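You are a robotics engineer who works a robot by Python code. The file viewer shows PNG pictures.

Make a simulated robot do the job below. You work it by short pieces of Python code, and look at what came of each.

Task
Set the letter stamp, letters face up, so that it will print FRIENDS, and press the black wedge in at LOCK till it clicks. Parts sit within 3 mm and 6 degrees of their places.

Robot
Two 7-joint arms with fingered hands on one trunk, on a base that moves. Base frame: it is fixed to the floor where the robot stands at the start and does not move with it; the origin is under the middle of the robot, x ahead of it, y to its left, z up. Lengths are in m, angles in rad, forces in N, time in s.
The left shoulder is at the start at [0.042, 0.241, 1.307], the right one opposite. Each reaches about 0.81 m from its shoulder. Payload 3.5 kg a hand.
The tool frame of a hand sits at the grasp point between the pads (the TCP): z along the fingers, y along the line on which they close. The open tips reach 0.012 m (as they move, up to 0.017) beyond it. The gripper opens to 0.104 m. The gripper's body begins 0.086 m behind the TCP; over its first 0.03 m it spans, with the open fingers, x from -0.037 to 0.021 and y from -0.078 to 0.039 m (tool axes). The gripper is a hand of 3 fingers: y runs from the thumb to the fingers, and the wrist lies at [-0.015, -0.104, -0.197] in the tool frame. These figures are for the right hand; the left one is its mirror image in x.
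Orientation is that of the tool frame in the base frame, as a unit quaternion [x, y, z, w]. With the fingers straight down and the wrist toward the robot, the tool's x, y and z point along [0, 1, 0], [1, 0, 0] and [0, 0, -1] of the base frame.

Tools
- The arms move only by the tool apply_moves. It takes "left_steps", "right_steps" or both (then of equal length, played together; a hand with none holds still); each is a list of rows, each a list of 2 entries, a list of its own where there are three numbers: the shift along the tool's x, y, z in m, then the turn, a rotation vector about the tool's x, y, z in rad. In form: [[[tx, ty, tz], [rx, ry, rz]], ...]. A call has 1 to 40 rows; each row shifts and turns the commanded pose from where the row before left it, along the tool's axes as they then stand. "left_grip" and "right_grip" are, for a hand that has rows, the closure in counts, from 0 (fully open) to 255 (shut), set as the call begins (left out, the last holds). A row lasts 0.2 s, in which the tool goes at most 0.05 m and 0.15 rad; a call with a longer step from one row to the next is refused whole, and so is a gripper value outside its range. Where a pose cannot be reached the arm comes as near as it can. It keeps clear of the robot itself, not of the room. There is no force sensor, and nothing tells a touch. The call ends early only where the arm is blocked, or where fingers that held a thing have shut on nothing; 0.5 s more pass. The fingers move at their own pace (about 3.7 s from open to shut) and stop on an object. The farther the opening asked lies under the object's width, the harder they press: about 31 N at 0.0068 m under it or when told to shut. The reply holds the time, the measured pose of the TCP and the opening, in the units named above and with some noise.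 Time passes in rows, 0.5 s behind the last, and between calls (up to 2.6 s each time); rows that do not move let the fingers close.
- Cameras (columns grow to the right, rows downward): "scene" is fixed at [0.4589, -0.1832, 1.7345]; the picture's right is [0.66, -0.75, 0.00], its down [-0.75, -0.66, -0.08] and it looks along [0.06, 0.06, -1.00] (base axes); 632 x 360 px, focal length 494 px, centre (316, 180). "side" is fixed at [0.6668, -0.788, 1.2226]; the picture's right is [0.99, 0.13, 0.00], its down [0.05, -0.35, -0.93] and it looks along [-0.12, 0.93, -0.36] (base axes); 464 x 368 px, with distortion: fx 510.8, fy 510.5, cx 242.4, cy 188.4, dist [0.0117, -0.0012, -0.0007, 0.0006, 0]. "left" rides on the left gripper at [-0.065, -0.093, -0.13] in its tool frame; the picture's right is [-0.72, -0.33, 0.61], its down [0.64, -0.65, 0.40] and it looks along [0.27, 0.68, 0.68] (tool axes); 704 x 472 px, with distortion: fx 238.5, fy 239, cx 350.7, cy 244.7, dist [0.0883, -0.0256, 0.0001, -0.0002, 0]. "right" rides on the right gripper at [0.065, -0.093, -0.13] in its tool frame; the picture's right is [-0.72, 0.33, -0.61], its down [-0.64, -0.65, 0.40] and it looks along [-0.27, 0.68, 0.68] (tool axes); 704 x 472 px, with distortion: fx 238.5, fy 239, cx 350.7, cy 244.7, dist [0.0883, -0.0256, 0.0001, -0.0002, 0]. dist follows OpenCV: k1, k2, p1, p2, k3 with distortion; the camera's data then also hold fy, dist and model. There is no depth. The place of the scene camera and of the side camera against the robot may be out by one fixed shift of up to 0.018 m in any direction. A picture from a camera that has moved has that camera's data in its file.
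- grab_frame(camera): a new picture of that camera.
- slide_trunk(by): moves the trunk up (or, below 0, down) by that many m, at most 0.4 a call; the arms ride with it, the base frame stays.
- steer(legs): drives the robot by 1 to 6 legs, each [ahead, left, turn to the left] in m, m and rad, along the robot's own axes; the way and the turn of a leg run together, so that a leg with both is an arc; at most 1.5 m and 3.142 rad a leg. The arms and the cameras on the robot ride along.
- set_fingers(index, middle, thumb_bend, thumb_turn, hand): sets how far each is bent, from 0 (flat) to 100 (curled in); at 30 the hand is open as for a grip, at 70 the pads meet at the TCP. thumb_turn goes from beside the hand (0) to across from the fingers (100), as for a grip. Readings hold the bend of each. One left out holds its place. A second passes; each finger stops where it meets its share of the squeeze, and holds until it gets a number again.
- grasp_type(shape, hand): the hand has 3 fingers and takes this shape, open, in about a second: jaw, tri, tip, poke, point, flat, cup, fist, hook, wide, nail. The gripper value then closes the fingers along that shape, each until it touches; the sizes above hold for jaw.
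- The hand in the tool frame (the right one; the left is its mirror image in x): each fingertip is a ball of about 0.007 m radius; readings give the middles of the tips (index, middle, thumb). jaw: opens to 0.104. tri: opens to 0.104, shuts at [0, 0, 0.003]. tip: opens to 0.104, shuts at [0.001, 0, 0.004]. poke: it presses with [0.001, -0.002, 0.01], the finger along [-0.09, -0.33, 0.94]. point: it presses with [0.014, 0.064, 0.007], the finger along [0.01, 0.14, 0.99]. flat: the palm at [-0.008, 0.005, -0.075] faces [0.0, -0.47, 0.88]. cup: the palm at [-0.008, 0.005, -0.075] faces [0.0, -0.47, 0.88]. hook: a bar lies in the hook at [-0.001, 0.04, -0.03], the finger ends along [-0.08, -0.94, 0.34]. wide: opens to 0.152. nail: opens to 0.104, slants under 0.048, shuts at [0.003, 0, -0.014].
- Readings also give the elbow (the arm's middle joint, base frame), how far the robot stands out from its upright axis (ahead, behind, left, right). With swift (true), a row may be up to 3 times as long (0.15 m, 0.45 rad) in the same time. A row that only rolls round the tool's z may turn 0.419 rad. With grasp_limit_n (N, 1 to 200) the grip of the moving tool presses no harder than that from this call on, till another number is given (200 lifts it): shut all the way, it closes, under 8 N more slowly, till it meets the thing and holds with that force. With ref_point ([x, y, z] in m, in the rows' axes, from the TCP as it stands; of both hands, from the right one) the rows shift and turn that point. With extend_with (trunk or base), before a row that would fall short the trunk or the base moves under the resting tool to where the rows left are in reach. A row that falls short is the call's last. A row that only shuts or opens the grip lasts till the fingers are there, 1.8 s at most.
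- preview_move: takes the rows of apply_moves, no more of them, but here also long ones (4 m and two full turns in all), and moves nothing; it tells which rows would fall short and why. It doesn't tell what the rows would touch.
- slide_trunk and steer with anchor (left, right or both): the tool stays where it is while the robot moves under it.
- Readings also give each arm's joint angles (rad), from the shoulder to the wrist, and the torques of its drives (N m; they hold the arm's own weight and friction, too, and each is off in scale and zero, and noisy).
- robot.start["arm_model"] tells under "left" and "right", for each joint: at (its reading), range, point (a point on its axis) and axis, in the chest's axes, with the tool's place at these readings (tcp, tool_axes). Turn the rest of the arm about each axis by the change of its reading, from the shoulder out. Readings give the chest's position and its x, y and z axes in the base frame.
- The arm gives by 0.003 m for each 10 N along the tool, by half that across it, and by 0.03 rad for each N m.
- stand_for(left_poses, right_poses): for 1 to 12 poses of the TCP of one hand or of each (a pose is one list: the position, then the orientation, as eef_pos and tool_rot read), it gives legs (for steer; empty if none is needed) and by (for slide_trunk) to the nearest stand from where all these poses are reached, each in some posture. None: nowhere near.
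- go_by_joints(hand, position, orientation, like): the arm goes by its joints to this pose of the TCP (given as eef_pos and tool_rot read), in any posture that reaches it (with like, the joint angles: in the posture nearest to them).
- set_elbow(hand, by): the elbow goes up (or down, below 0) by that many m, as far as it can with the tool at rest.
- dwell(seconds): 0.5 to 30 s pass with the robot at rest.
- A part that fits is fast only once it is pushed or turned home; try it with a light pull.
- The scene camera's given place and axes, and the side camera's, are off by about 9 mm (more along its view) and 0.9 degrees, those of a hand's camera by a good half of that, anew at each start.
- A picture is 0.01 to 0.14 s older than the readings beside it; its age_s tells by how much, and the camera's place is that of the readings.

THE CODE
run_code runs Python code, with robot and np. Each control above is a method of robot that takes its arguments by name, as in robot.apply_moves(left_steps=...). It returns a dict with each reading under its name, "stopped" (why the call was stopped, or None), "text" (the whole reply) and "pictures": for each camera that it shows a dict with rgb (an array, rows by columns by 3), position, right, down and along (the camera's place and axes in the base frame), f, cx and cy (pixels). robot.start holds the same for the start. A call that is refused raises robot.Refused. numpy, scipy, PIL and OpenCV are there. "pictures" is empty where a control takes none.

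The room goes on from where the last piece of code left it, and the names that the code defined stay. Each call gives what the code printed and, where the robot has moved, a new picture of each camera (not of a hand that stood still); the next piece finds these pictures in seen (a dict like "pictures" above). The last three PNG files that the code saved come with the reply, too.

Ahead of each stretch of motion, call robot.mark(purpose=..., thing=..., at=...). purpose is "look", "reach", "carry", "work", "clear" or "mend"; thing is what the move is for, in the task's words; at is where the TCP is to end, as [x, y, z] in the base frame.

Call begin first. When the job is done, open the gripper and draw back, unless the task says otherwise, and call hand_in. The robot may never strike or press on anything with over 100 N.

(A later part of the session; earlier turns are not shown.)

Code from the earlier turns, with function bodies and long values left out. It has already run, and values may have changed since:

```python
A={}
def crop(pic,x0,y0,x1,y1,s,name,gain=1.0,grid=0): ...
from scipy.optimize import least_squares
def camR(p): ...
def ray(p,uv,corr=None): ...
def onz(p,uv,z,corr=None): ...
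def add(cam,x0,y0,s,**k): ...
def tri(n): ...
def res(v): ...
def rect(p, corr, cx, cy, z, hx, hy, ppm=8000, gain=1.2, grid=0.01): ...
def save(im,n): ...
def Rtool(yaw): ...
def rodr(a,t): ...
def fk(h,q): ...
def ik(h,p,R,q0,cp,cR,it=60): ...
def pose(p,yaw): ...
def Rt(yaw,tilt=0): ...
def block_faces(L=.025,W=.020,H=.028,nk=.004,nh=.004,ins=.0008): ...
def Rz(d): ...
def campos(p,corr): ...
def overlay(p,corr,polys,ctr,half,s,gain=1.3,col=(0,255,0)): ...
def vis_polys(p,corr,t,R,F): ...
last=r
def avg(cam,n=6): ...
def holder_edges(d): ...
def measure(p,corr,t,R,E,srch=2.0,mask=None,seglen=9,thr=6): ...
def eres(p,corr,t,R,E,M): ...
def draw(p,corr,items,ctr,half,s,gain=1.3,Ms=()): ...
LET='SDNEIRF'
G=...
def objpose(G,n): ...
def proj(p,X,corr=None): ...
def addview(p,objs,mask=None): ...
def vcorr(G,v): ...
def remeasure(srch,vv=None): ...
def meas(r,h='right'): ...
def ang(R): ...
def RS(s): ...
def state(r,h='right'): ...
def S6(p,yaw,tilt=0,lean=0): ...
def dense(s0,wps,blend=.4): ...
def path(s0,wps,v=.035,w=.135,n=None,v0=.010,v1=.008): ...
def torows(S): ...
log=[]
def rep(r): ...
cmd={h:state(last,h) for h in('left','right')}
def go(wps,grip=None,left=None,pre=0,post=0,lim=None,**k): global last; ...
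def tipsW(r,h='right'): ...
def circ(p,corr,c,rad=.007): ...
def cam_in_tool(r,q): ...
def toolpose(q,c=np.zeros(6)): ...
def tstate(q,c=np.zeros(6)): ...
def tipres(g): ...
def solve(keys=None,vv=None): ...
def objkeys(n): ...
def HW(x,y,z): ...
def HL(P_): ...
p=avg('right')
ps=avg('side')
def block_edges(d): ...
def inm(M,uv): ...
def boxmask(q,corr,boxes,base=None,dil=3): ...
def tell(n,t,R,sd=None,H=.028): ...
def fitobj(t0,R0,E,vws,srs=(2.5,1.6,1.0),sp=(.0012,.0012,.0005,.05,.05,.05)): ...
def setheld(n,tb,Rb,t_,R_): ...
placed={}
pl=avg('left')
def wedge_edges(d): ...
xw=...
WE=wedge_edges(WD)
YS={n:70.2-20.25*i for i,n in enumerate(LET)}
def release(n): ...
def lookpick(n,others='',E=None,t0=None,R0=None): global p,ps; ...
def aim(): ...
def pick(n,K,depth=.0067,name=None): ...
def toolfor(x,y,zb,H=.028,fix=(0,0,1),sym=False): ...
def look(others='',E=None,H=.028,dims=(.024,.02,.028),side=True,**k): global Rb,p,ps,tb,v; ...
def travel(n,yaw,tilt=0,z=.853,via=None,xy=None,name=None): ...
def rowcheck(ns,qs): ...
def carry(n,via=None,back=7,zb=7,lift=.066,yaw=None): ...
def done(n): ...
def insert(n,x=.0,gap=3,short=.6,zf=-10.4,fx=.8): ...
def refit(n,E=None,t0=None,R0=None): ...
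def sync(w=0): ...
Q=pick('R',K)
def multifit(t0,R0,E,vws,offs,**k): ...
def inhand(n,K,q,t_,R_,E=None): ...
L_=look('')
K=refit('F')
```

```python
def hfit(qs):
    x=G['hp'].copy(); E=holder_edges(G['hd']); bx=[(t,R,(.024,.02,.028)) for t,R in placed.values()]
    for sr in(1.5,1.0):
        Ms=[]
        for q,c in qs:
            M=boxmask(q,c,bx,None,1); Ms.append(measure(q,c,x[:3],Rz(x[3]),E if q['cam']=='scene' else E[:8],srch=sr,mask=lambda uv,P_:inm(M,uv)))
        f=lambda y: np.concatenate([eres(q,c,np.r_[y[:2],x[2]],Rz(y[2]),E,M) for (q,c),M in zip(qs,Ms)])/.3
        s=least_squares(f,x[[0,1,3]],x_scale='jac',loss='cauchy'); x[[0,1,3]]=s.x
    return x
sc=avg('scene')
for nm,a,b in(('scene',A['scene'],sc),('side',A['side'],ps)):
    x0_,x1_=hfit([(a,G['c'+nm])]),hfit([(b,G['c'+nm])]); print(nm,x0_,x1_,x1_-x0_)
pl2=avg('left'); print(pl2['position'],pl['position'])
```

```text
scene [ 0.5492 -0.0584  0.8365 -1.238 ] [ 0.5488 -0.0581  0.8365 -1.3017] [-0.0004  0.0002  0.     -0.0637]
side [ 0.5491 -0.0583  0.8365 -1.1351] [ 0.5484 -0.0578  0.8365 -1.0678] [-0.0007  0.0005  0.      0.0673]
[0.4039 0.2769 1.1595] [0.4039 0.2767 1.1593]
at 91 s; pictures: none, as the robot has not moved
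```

```python
hp0=G['hp'].copy(); G['hp']=hp0+[-.0008,.0004,0,0]
for n in placed: placed[n]=(HW(0,YS[n]/1e3+.0002,.017),Rz(G['hp'][3]))
K=(K[0]+[.0003,-.0003,0],K[1],147.5)
Q=pick('F',K); inhand('F',K,*Q)
assert .013<last['right_width']<.027
cmd['right'][:3]=.5*(cmd['right'][:3]+Q[1])
r=carry('F',yaw=0,zb=7.5,via=[S6([.59,-.105,.897],60)])
L_=look('')
```

```text
3 rows
t 92.1 stopped None 
 cmd  [  0.6202  -0.0522   0.8242 147.5      0.       0.    ] 
 meas [  0.6203  -0.0536   0.8257 147.7974   0.0104  -0.2562] 
 width 0.0425 [53.0, 93.0, 53.0, 100.0] [[0.0005, 0.0287, 0.0041], [-0.0096, -0.0044, -0.0469], [0.0007, -0.0292, 0.0039]] 
 q [0.887, 0.323, -1.079, 0.895, 1.529, -1.484, -1.923] 
 tau [13.01, 0.85, 3.16, 2.83, 0.32, -0.15, 0.12] elbow [0.5118, -0.2637, 1.117] chest [0.192, -0.0342, 1.3079]
["right joints allow a turn about the tool's z of: [3.142, -1.396]"]
1 rows
t 94.0 stopped None 
 cmd  [  0.6202  -0.0522   0.8242 147.5      0.       0.    ] 
 meas [  0.6204  -0.0537   0.8257 147.7422   0.0656  -0.3563] 
 width 0.0192 [64.0, 97.0, 61.0, 100.0] [[0.0002, 0.0139, 0.0043], [-0.0096, -0.0035, -0.0529], [-0.0002, -0.0189, 0.0027]] 
 q [0.887, 0.323, -1.079, 0.899, 1.529, -1.482, -1.922] 
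 tau [13.6, 0.33, 3.24, 2.54, 0.39, -0.23, 0.09] elbow [0.517, -0.2672, 1.1171] chest [0.192, -0.0342, 1.3079]
["right joints allow a turn about the tool's z of: [3.142, -1.396]"]
tool raw [  0.6209  -0.0533   0.8245 147.6552   0.0304  -0.2133]
in hand [-0.0008 -0.0009 -0.0025] moved [ 0.0014 -0.0006  0.0001] [-0.3588 -0.2691  0.7377]
hover [ 0.5479 -0.1155  0.8695 -1.375  -0.      0.    ]
24 rows
t 99.7 stopped None 
 cmd  [ 0.5479 -0.1155  0.8695 -1.375  -0.      0.    ] 
 meas [ 0.5477 -0.114   0.8697 -1.1344 -0.2423  0.0834] 
 width 0.0177 [63.0, 100.0, 61.0, 100.0] [[-0.0005, 0.0159, 0.0036], [-0.0091, -0.0023, -0.0592], [-0.0002, -0.0189, 0.0027]] 
 q [-0.012, 0.464, -0.682, 2.182, -0.262, -1.51, 1.086] 
 tau [4.61, 2.1, 1.67, 4.74, -0.51, 0.33, 0.07] elbow [0.3118, -0.3703, 1.027] chest [0.192, -0.0342, 1.3079]
["right joints allow a turn about the tool's z of: [1.047, -5.236]"]
tool [ 0.5478 -0.1142  0.8677 -1.165  -0.1923  0.1341] raw [ 0.5484 -0.1142  0.8679] seen-cmd mm [-0.1  1.4 -1.8]
pred top [ -0.3 -57.   33.7] bottom [ -0.7 -56.8   5.7] rot [0.3 0.8 0.2] 
F top [ -0.8 -56.8  34. ] bottom [ -0.9 -56.2   6. ] rot [ 1.1  0.3 -0.1] ('sd', array([0.19, 0.09, 0.14]), array([0.3, 0.7, 0.4]))
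at 100 s; pictures: scene, right, side, a.png, b.png
```

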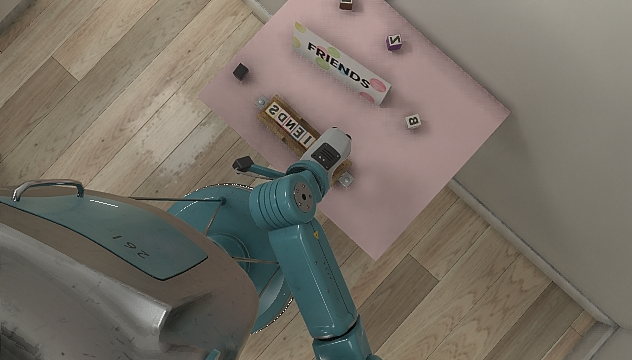

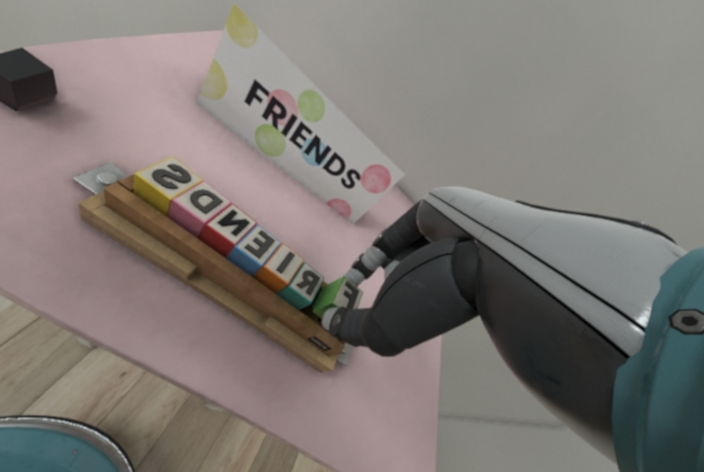

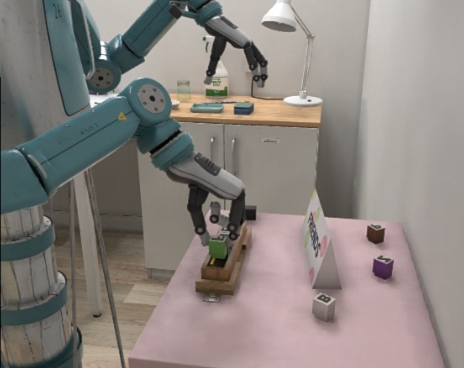

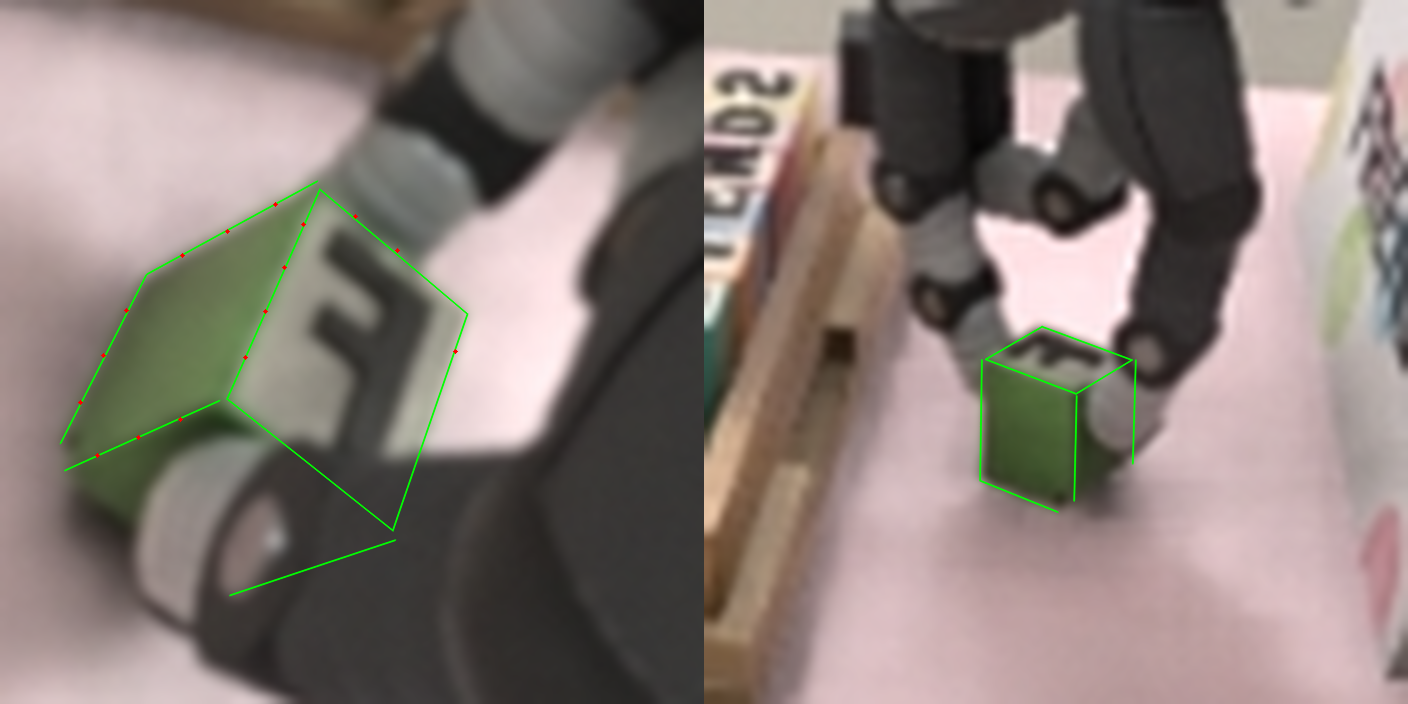

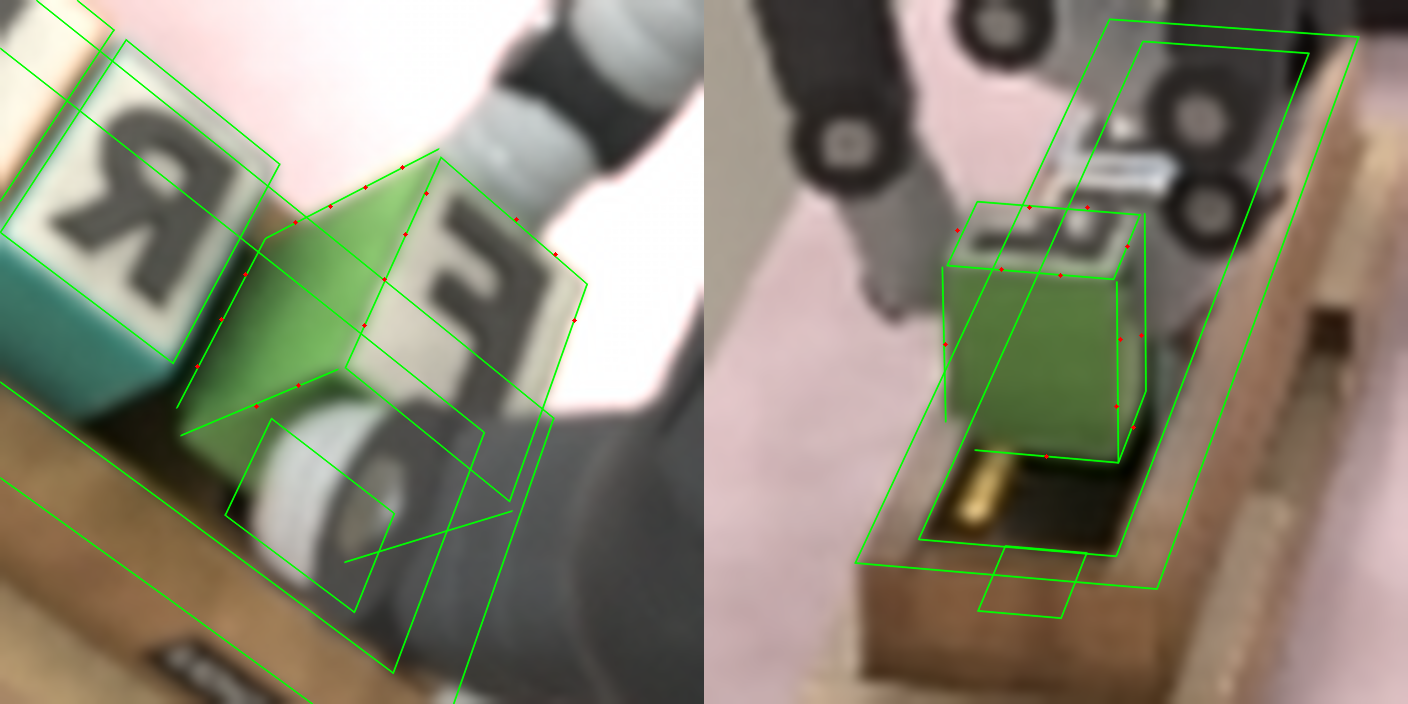

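```python
setheld('F',*L_)
r=insert('F',.2,short=.9,gap=2.2,fx=.5,zf=-10.5)
L_=look('')
```

```text
6 rows
t 101.2 stopped None 
 cmd  [ 0.549  -0.1099  0.8511 -1.0859  0.3412  0.135 ] 
 meas [ 0.55   -0.1097  0.8536 -1.1345  0.3241 -0.0032] 
 width 0.0177 [63.0, 100.0, 61.0, 100.0] [[-0.0005, 0.0159, 0.0036], [-0.0091, -0.0023, -0.0592], [-0.0002, -0.0189, 0.0027]] 
 q [0.0, 0.456, -0.709, 2.122, -0.279, -1.477, 1.11] 
 tau [4.95, 1.14, 1.52, 4.47, -0.59, 0.23, 0.05] elbow [0.3138, -0.3683, 1.0273] chest [0.1921, -0.0342, 1.3077]
["right joints allow a turn about the tool's z of: [1.047, -5.061]"]
tool [ 0.55   -0.1113  0.8536 -1.2804  0.3333  0.1364] raw [ 0.55   -0.1107  0.8538] seen-cmd mm [ 1.  -1.5  2.5]
pred top [  1.3 -53.8  20. ] bottom [  1.2 -53.6  -8. ] rot [ 0.5  0.3 -0.2] 
F top [  0.5 -53.3  19.6] bottom [ -0.7 -52.1  -8.4] rot [ 2.5  2.6 -0.9] ('sd', array([0.23, 0.12, 0.16]), array([0.8, 1. , 0.7]))
at 101 s; pictures: scene, right, side, b.png
```

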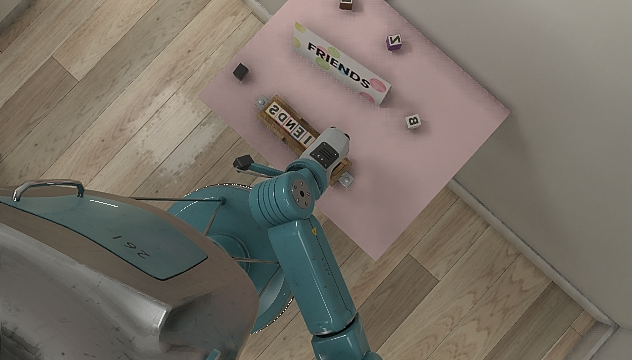

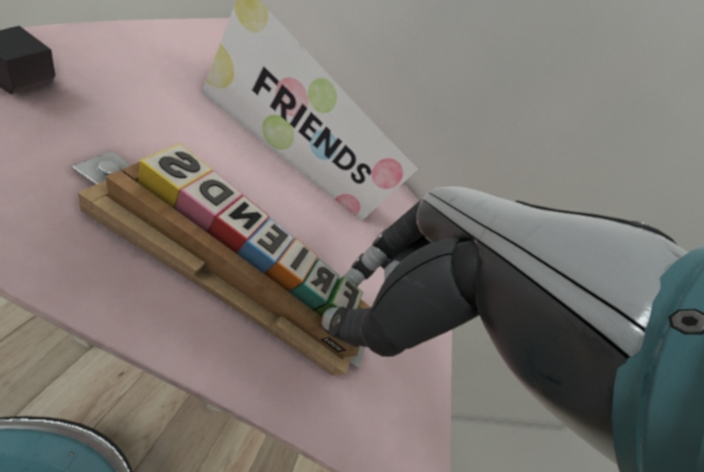

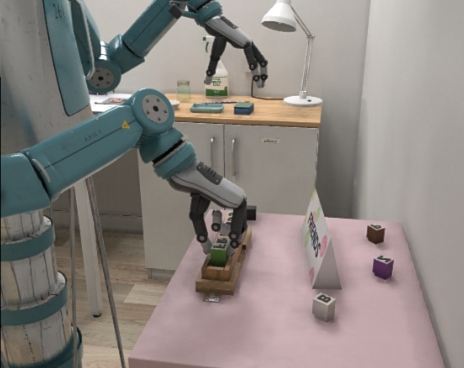

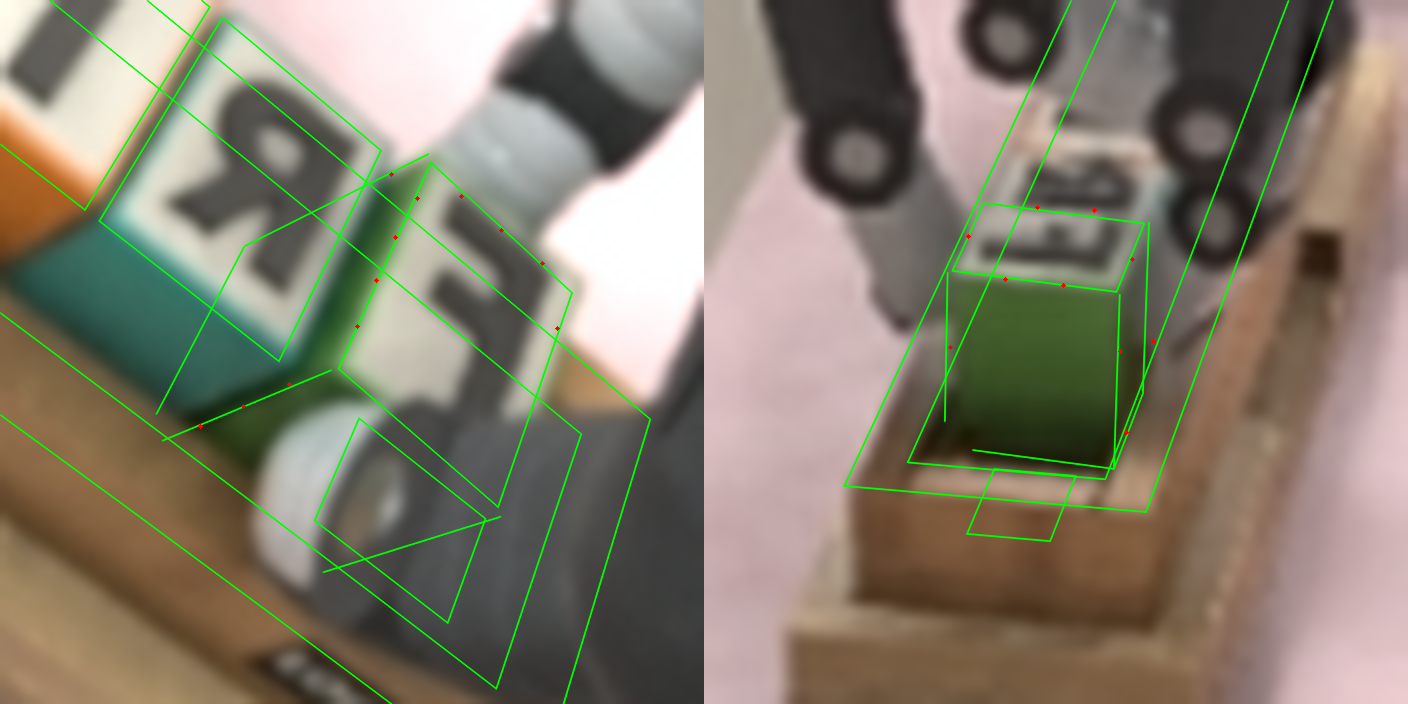

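```python
cmd['right'][:3]=L_[2]
r=go([cmd['right']+[-.0005,.0019,-.0024,0,0,0]],v=.002,v0=.002,v1=.002)
L_=look('')
```

```text
2 rows
t 101.9 stopped None 
 cmd  [ 0.5495 -0.1094  0.8512 -1.0859  0.3412  0.135 ] 
 meas [ 0.5502 -0.108   0.8519 -1.1345  0.3241 -0.0032] 
 width 0.0177 [64.0, 100.0, 61.0, 100.0] [[-0.0005, 0.0159, 0.0036], [-0.0091, -0.0023, -0.0592], [-0.0002, -0.0189, 0.0027]] 
 q [0.002, 0.45, -0.71, 2.11, -0.283, -1.47, 1.112] 
 tau [4.83, 1.11, 1.5, 4.62, -0.5, 0.25, 0.09] elbow [0.3137, -0.3655, 1.0263] chest [0.1919, -0.0342, 1.3077]
["right joints allow a turn about the tool's z of: [1.047, -5.061]"]
tool [ 0.5497 -0.1092  0.8509 -1.1358  0.3752  0.0913] raw [ 0.5491 -0.1095  0.8505] seen-cmd mm [ 0.2  0.2 -0.3]
pred top [  1.  -51.7  17.3] bottom [  0.9 -51.5 -10.7] rot [ 0.5  0.2 -0.1] 
F top [  0.7 -51.4  16.7] bottom [ -0.9 -50.1 -11.2] rot [ 2.7  3.4 -0.8] ('sd', array([0.25, 0.12, 0.15]), array([0.8, 1.1, 0.7]))
at 102 s; pictures: scene, side, b.png
```

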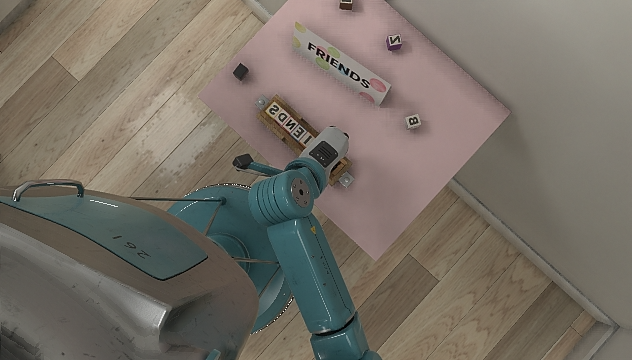

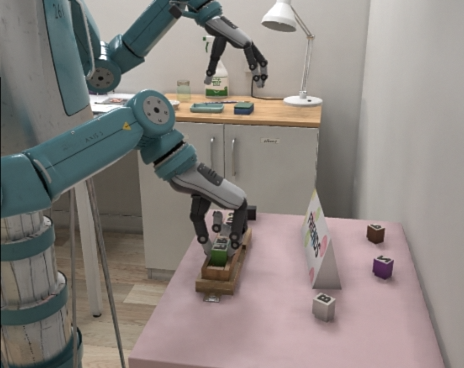

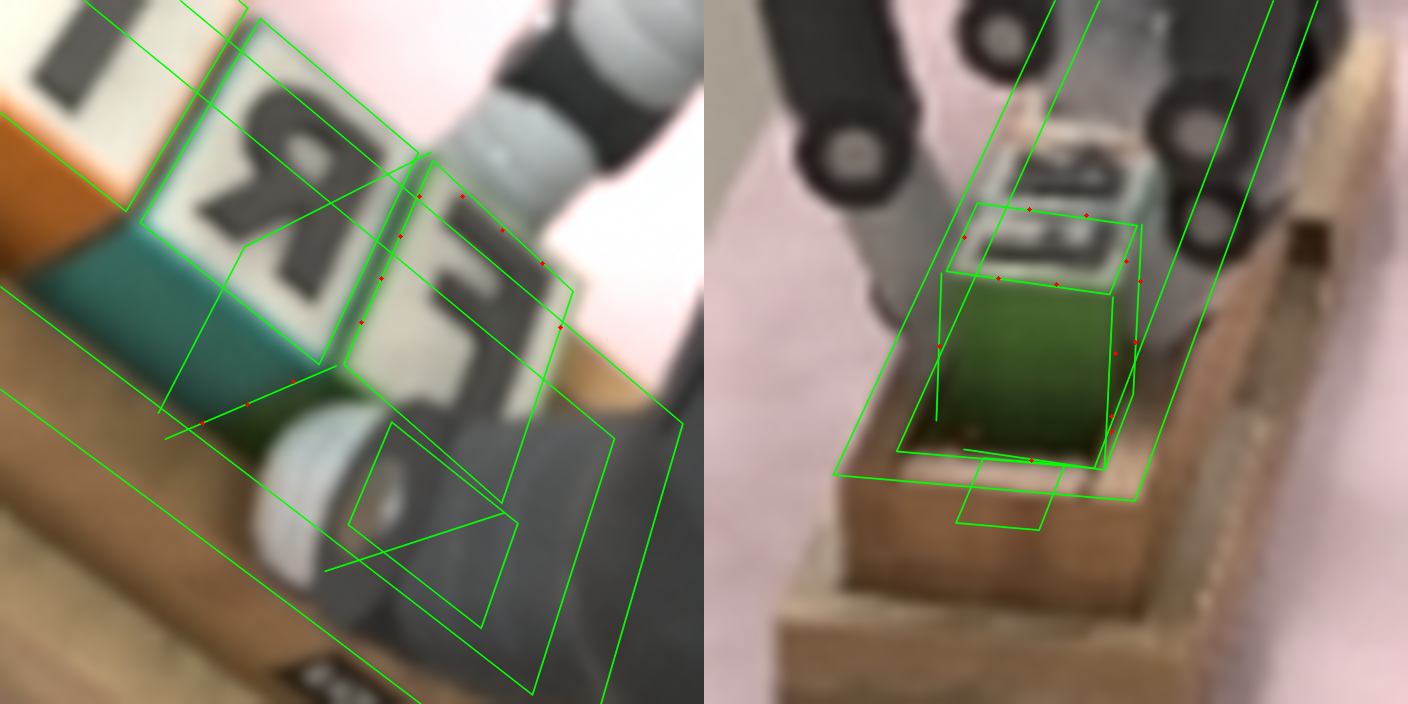

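```python
done('F')
r=travel('W',4.2,z=.852,xy=xw[:2],name='black wedge')
K=lookpick('W',E=WE,t0=xw[:3].copy(),R0=Rz(xw[3])); K=refit('W',E=WE,t0=xw[:3].copy(),R0=Rz(xw[3]))
sc=avg('scene')
rowcheck(LET,[(sc,G['cscene']),(ps,G['cside'])])
for nm,a,b in(('scene',A['scene'],sc),('side',A['side'],ps)):
    x0_,x1_=hfit([(a,G['c'+nm])]),hfit([(b,G['c'+nm])]); print(nm,x0_,x1_,x1_-x0_)
```

```text
1 rows
t 103.5 stopped None 
 cmd  [ 0.5495 -0.1094  0.8512 -1.0859  0.3412  0.135 ] 
 meas [ 0.5502 -0.1079  0.8518 -1.2966  0.3241 -0.0037] 
 width 0.0416 [53.0, 93.0, 54.0, 100.0] [[0.0002, 0.029, 0.0033], [-0.0088, -0.0044, -0.0472], [-0.0001, -0.0285, 0.0033]] 
 q [0.002, 0.45, -0.71, 2.11, -0.283, -1.47, 1.112] 
 tau [4.5, 1.5, 1.57, 4.6, -0.54, 0.3, 0.06] elbow [0.3137, -0.3655, 1.0263] chest [0.192, -0.0342, 1.3077]
["right joints allow a turn about the tool's z of: [1.047, -5.061]"]
12 rows
t 106.4 stopped None 
 cmd  [0.5667 0.1145 0.852  4.2    0.     0.    ] 
 meas [ 0.5659  0.1136  0.8513  4.0504  0.0838 -0.0781] 
 width 0.0416 [53.0, 93.0, 54.0, 100.0] [[0.0002, 0.029, 0.0033], [-0.0088, -0.0044, -0.0472], [-0.0001, -0.0285, 0.0033]] 
 q [0.536, -0.031, -1.136, 1.445, -0.211, -1.527, 1.335] 
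 tau [8.95, -4.35, 2.25, 4.57, -0.59, 0.17, 0.03] elbow [0.4107, -0.1825, 1.0445] chest [0.1919, -0.0341, 1.308]
["right joints allow a turn about the tool's z of: [0.349, -2.618]"]
tool raw [ 0.5673  0.1132  0.8502  3.9409  0.043  -0.0405]
W seen at [0.5678 0.1157 0.8249] 3.5411562754803865 expected [0.5667 0.1145 0.825 ] 4.229810258783608 sd [0.0003 0.0002 0.0004 0.003  0.003  0.0126]
W seen at [0.5678 0.1157 0.8248] 3.54667598490741 expected [0.5667 0.1145 0.825 ] score 10.545231979195798
hand by sight [0.5663 0.112  0.8503]
scene [ 0.5492 -0.0584  0.8365 -1.2368] [ 0.5492 -0.0583  0.8365 -1.241 ] [-0.0001  0.0001  0.     -0.0043]
side [ 0.5491 -0.0583  0.8365 -1.1432] [ 0.5488 -0.0579  0.8365 -1.0592] [-0.0003  0.0004  0.      0.084 ]
at 106 s; pictures: scene, right, side, b.png, c.png
```

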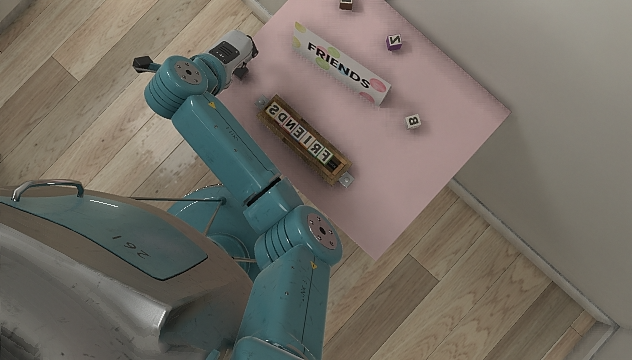

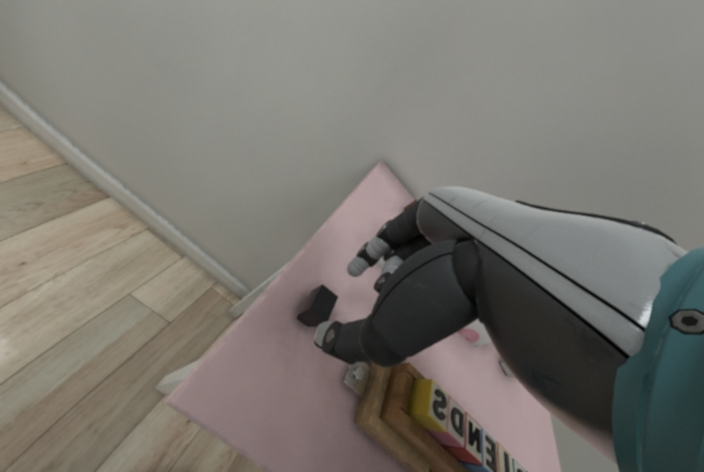

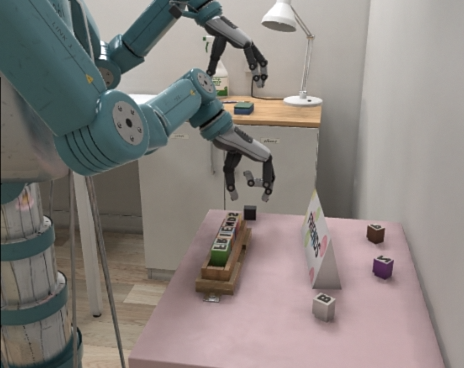

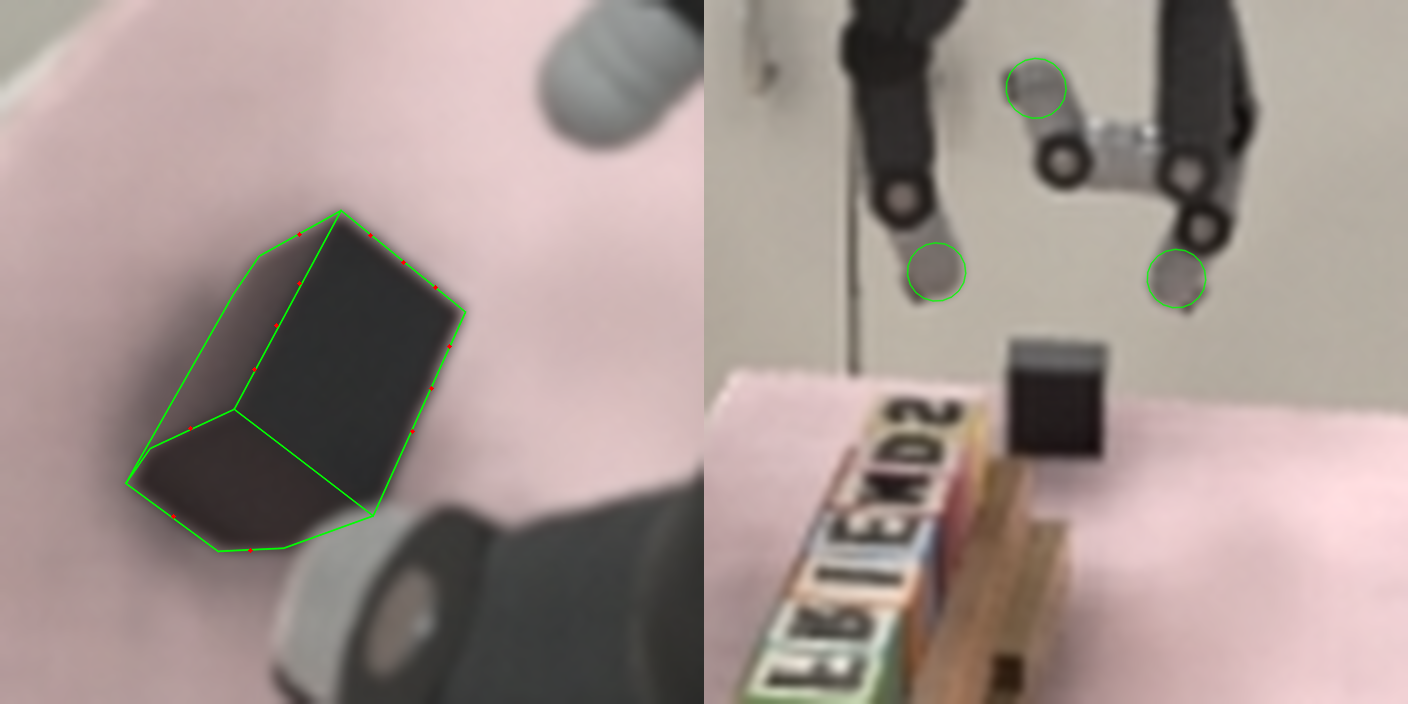

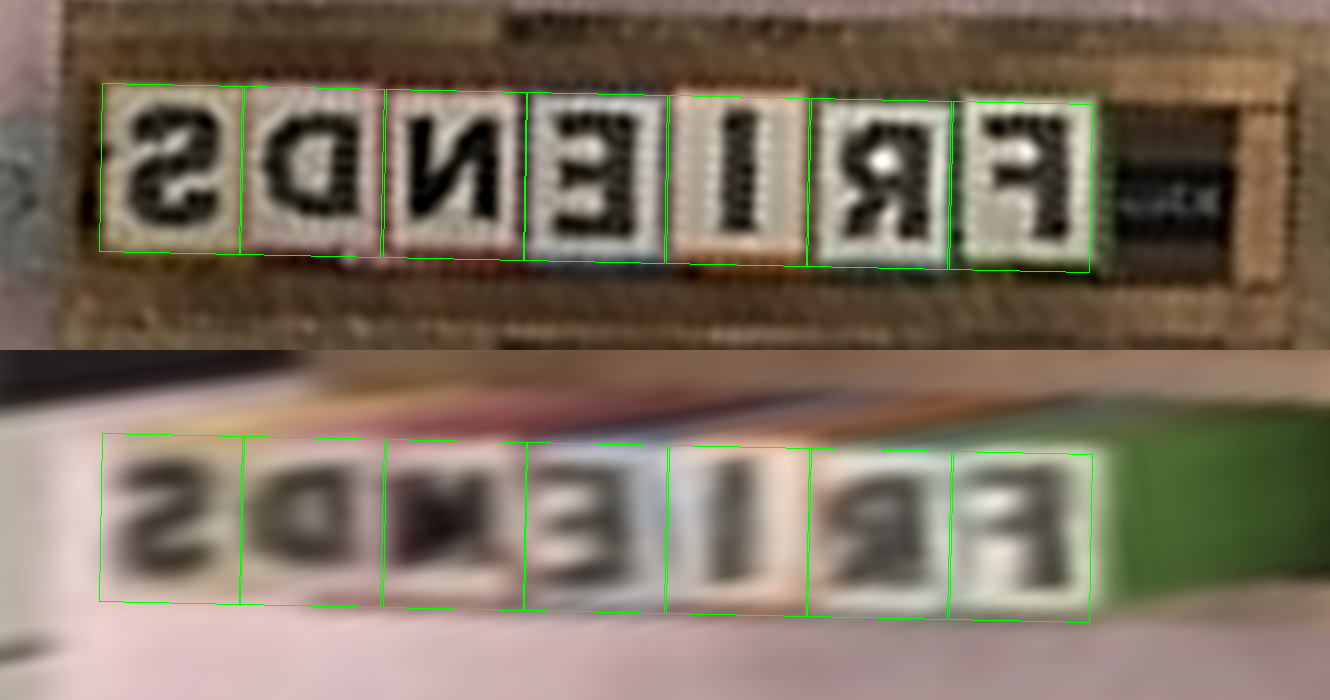

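```python
G['hp']=hp0+[-.0002,.0002,0,0]; YS['F']=-52.0; YS['W']=-71.3
for n in placed: placed[n]=(HW(0,YS[n]/1e3+.0002,.017),Rz(G['hp'][3]))
gW=S6([0,0,0],3.9); gW[:3]=K[0]-[0,0,.0047]-RS(gW)@[0,-.0007,.004]
robot.mark(purpose='reach',thing='black wedge',at=[float(x) for x in gW[:3]])
cmd['right'][:3]=.7*cmd['right'][:3]+.3*log[-1][0][:3]
r=go([gW+[0,0,.016,0,0,0],gW])
K2=lookpick('W',E=WE,t0=xw[:3].copy(),R0=Rz(xw[3])); K2=refit('W',E=WE,t0=xw[:3].copy(),R0=Rz(xw[3]))
t_,R_=toolpose(p); print('wedge in tool',R_.T@(K2[0]-t_))
```

```text
3 rows
t 107.3 stopped None 
 cmd  [0.5685 0.1157 0.8241 3.9    0.     0.    ] 
 meas [ 0.5669  0.1173  0.8266  4.0504  0.0838 -0.0781] 
 width 0.0416 [53.0, 93.0, 54.0, 100.0] [[0.0002, 0.029, 0.0033], [-0.0088, -0.0044, -0.0472], [-0.0001, -0.0285, 0.0033]] 
 q [0.588, -0.026, -1.232, 1.342, -0.154, -1.457, 1.436] 
 tau [9.63, -5.24, 2.07, 4.17, -0.56, 0.09, 0.09] elbow [0.4211, -0.1797, 1.0521] chest [0.1919, -0.0342, 1.3081]
["right joints allow a turn about the tool's z of: [0.349, -2.443]"]
tool raw [0.5677 0.1163 0.8256 4.0302 0.2312 0.0982]
W seen at [0.5666 0.1161 0.8249] 3.9801409462047674 expected [0.5667 0.1145 0.825 ] 4.229810258783608 sd [0.0003 0.0002 0.0003 0.003  0.003  0.0121]
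W seen at [0.5665 0.1162 0.8249] 3.9611038784094985 expected [0.5667 0.1145 0.825 ] score 11.07879980371028
hand by sight [0.5679 0.1146 0.8256]
wedge in tool [-0.     -0.0011  0.0007]
at 107 s; pictures: scene, right, side, b.png
```

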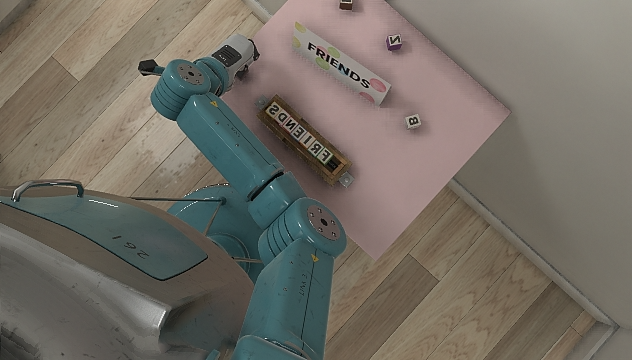

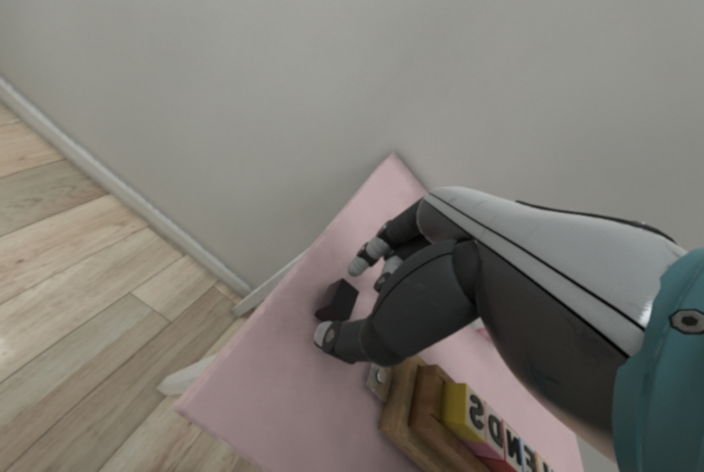

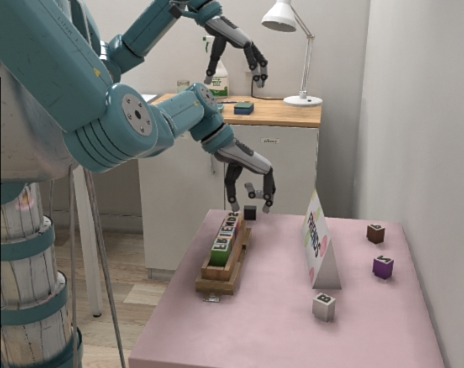

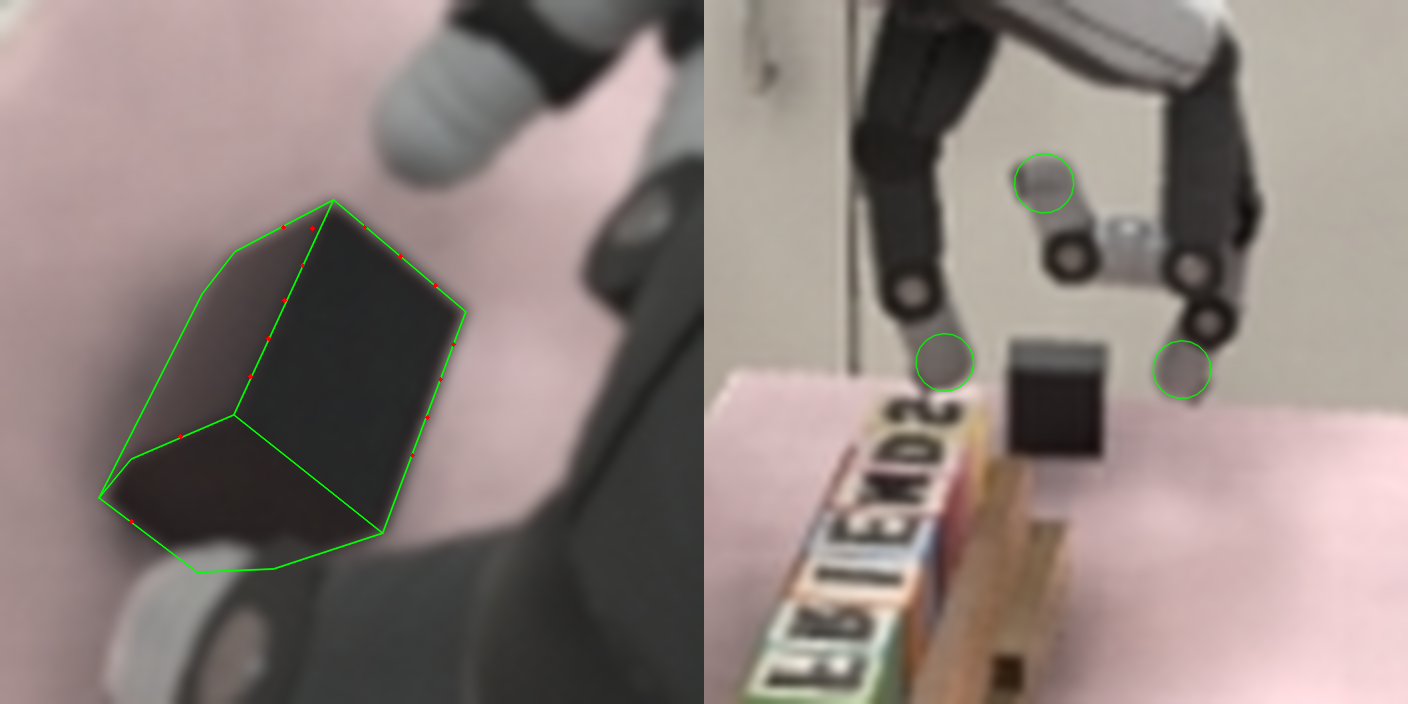

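```python
r=go([cmd['right']+[-.0003,0,-.0019,0,0,0]],grip=255,lim=12,post=6)
q=avg('right',3); t_,R_=toolpose(q); print(tstate(q)); Q=(q,t_,R_)
inhand('W',K2,*Q,E=WE)
```

```text
7 rows
t 109.2 stopped None 
 cmd  [0.5674 0.1163 0.8237 4.0302 0.2312 0.0982] 
 meas [ 0.5679  0.1153  0.8246  4.0504  0.0838 -0.0781] 
 width 0.0156 [64.0, 97.0, 61.0, 100.0] [[0.0003, 0.0127, 0.0037], [-0.0091, -0.0031, -0.0532], [0.001, -0.0196, 0.0025]] 
 q [0.586, -0.028, -1.232, 1.337, -0.155, -1.45, 1.436] 
 tau [9.69, -4.69, 2.33, 4.14, -0.6, 0.13, 0.07] elbow [0.4181, -0.1787, 1.0526] chest [0.192, -0.0342, 1.3081]
["right joints allow a turn about the tool's z of: [0.349, -1.571]"]
[0.5673 0.1156 0.8245 3.9607 0.2077 0.1227]
in hand [-0.0008 -0.0017 -0.0005] moved [-0.0009 -0.0015  0.0001] [-0.541  -0.2708  0.3201]
at 109 s; pictures: scene, right, side, a.png
```

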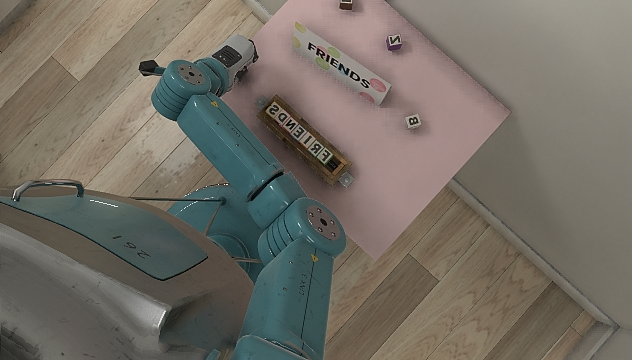

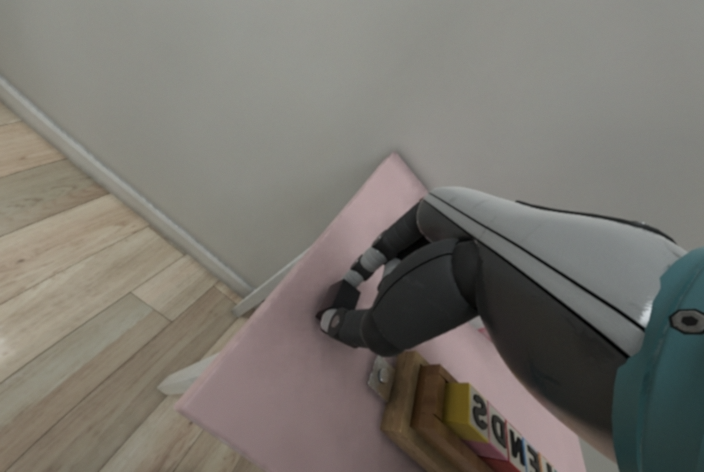

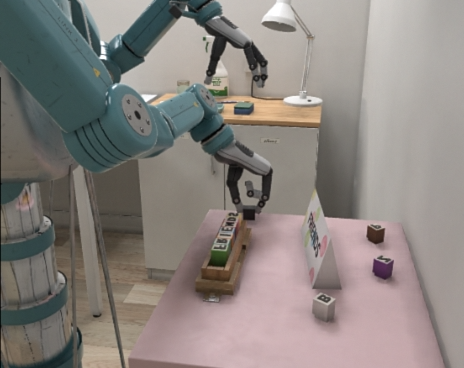

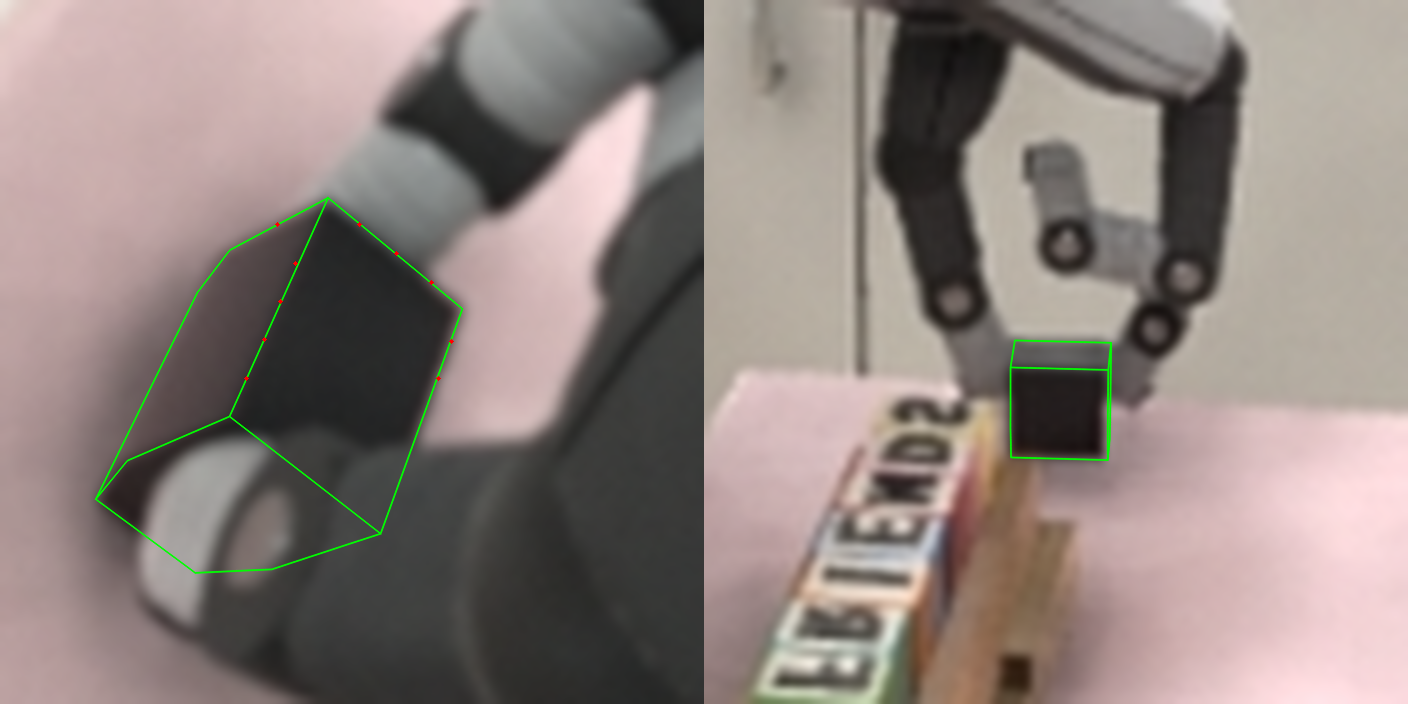

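```python
WH=.0248
hv=toolfor(0,YS['W']-4.5,8,H=WH); print(hv); c0=cmd['right'].copy()
robot.mark(purpose='carry',thing='black wedge',at=[float(x) for x in toolfor(0,YS['W'],-4,H=WH)[:3]])
b=hv+[0,-.003,0,0,0,0]; b[2]=.899
r=go([c0+[0,0,.074,0,0,0],b,hv])
L_=look('',E=WE,H=WH,dims=(.0235,.017,WH),sp=(.001,.001,.0005,.02,.02,.03))
```

```text
[ 0.5491 -0.133   0.8688 -1.5058  0.2312  0.0982]
13 rows
t 112.3 stopped None 
 cmd  [ 0.5491 -0.133   0.8688 -1.5058  0.2312  0.0982] 
 meas [ 0.5503 -0.1342  0.8672 -1.4587 -0.1621  0.0021] 
 width 0.0156 [64.0, 100.0, 61.0, 100.0] [[0.0003, 0.0127, 0.0037], [-0.0076, -0.0024, -0.0589], [0.001, -0.0196, 0.0025]] 
 q [0.298, 0.761, -1.073, 2.201, -0.087, -1.539, 1.482] 
 tau [5.74, 3.09, 2.97, 3.84, -0.7, 0.04, 0.09] elbow [0.4, -0.4193, 1.0806] chest [0.1921, -0.0342, 1.3078]
["right joints allow a turn about the tool's z of: [1.047, -5.236]"]
tool [ 0.5504 -0.1341  0.8665 -1.42   -0.0204  0.1177] raw [ 0.5501 -0.1335  0.8666] seen-cmd mm [ 1.3 -1.  -2.4]
pred top [  1.2 -76.6  30.4] bottom [  1.3 -76.7   5.6] rot [-0.4 -0.2  0.1] 
W top [  0.5 -76.   31.5] bottom [  0.3 -76.2   6.7] rot [-0.4  0.5  0.3] ('sd', array([0.22, 0.14, 0.15]), array([0.7, 0.9, 1. ]))
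at 112 s; pictures: scene, right, side, b.png
```

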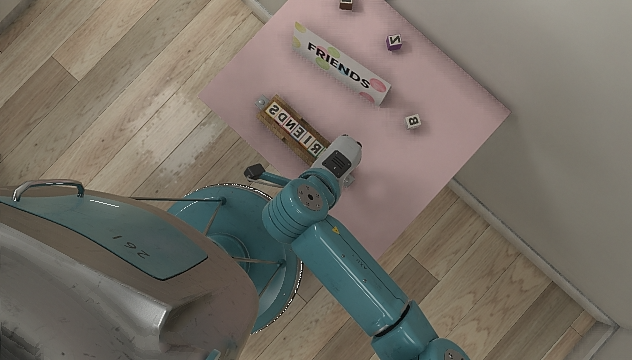

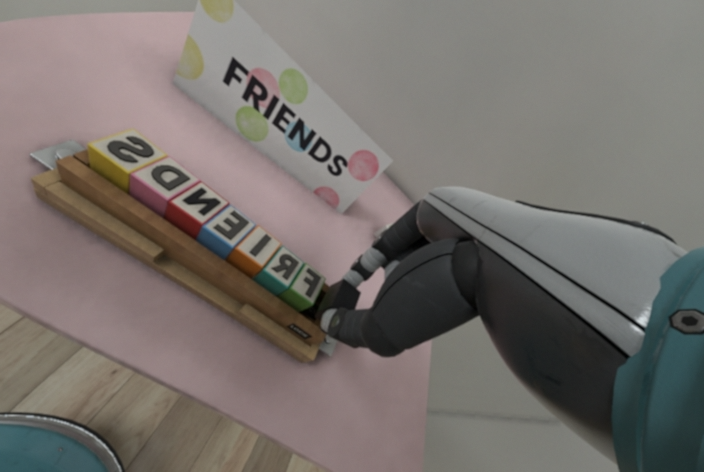

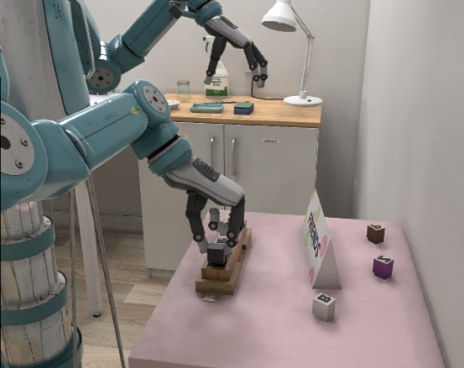

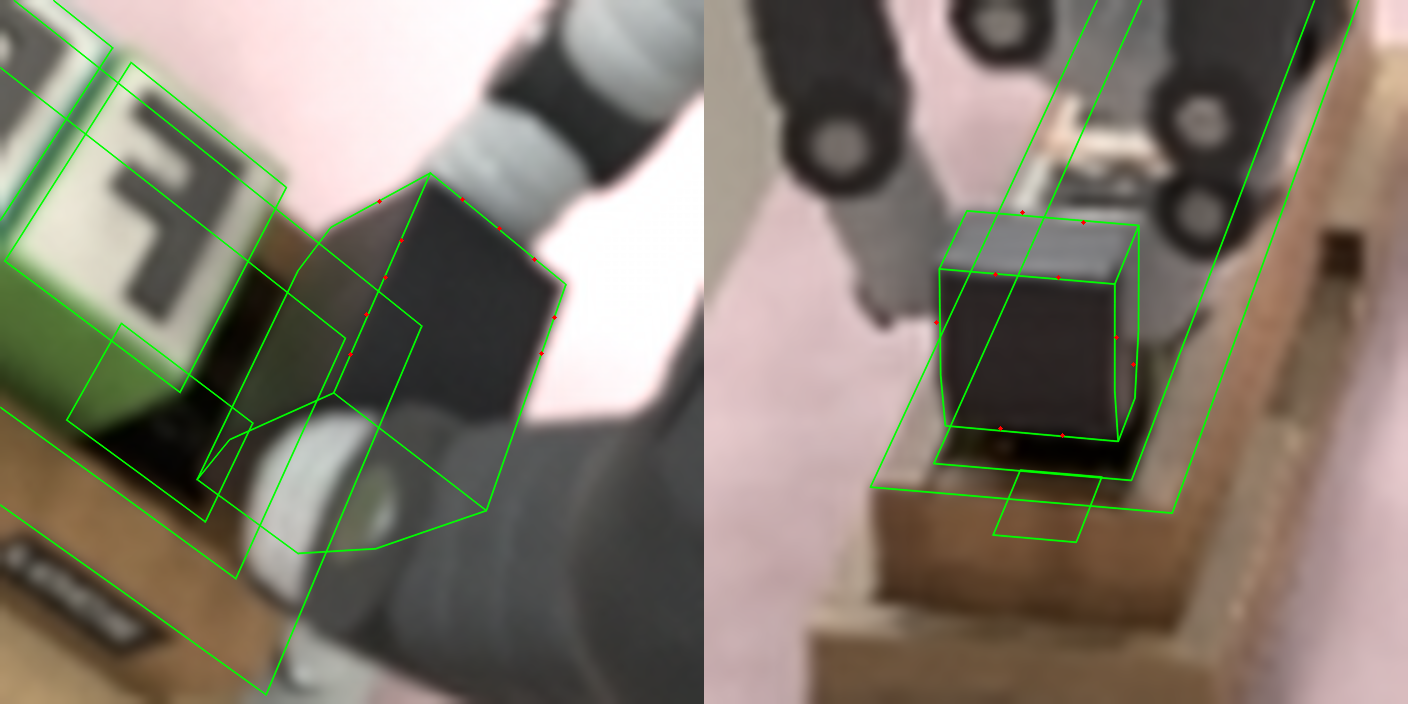

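```python
setheld('W',*L_); tau0=np.array(last['right_joint torques'])
r=go([toolfor(0,-72.2,3,H=WH),toolfor(0,-71.6,-3,H=WH)],v=.003,v0=.003,v1=.002)
def lookW(): return look('',E=WE,H=WH,dims=(.0235,.017,WH),sp=(.001,.001,.0008,.02,.02,.03))
L_=lookW()
```

```text
4 rows
t 113.5 stopped None 
 cmd  [ 0.5501 -0.1295  0.8568 -1.6775 -0.0204  0.1177] 
 meas [ 0.5497 -0.1289  0.8585 -1.4587 -0.1621  0.0021] 
 width 0.0156 [64.0, 100.0, 61.0, 100.0] [[0.0003, 0.0127, 0.0037], [-0.0076, -0.0024, -0.0589], [0.001, -0.0196, 0.0025]] 
 q [0.295, 0.738, -1.082, 2.164, -0.105, -1.522, 1.485] 
 tau [5.49, 2.82, 2.71, 3.76, -0.69, 0.17, 0.1] elbow [0.3985, -0.4155, 1.0772] chest [0.192, -0.0342, 1.3078]
["right joints allow a turn about the tool's z of: [1.047, -1.571]"]
tool [ 0.5492 -0.1302  0.8587 -1.6141 -0.0234  0.0622] raw [ 0.5485 -0.1299  0.8585] seen-cmd mm [-0.9 -0.7  1.9]
pred top [ -0.7 -72.2  23.7] bottom [ -0.9 -72.4  -1.1] rot [-0.4  0.5  0.1] 
W top [ -0.3 -72.5  23.3] bottom [ -0.5 -72.5  -1.5] rot [-0.   0.5  0.3] ('sd', array([0.24, 0.18, 0.18]), array([0.9, 1. , 1.1]))
at 113 s; pictures: scene, right, side, b.png
```

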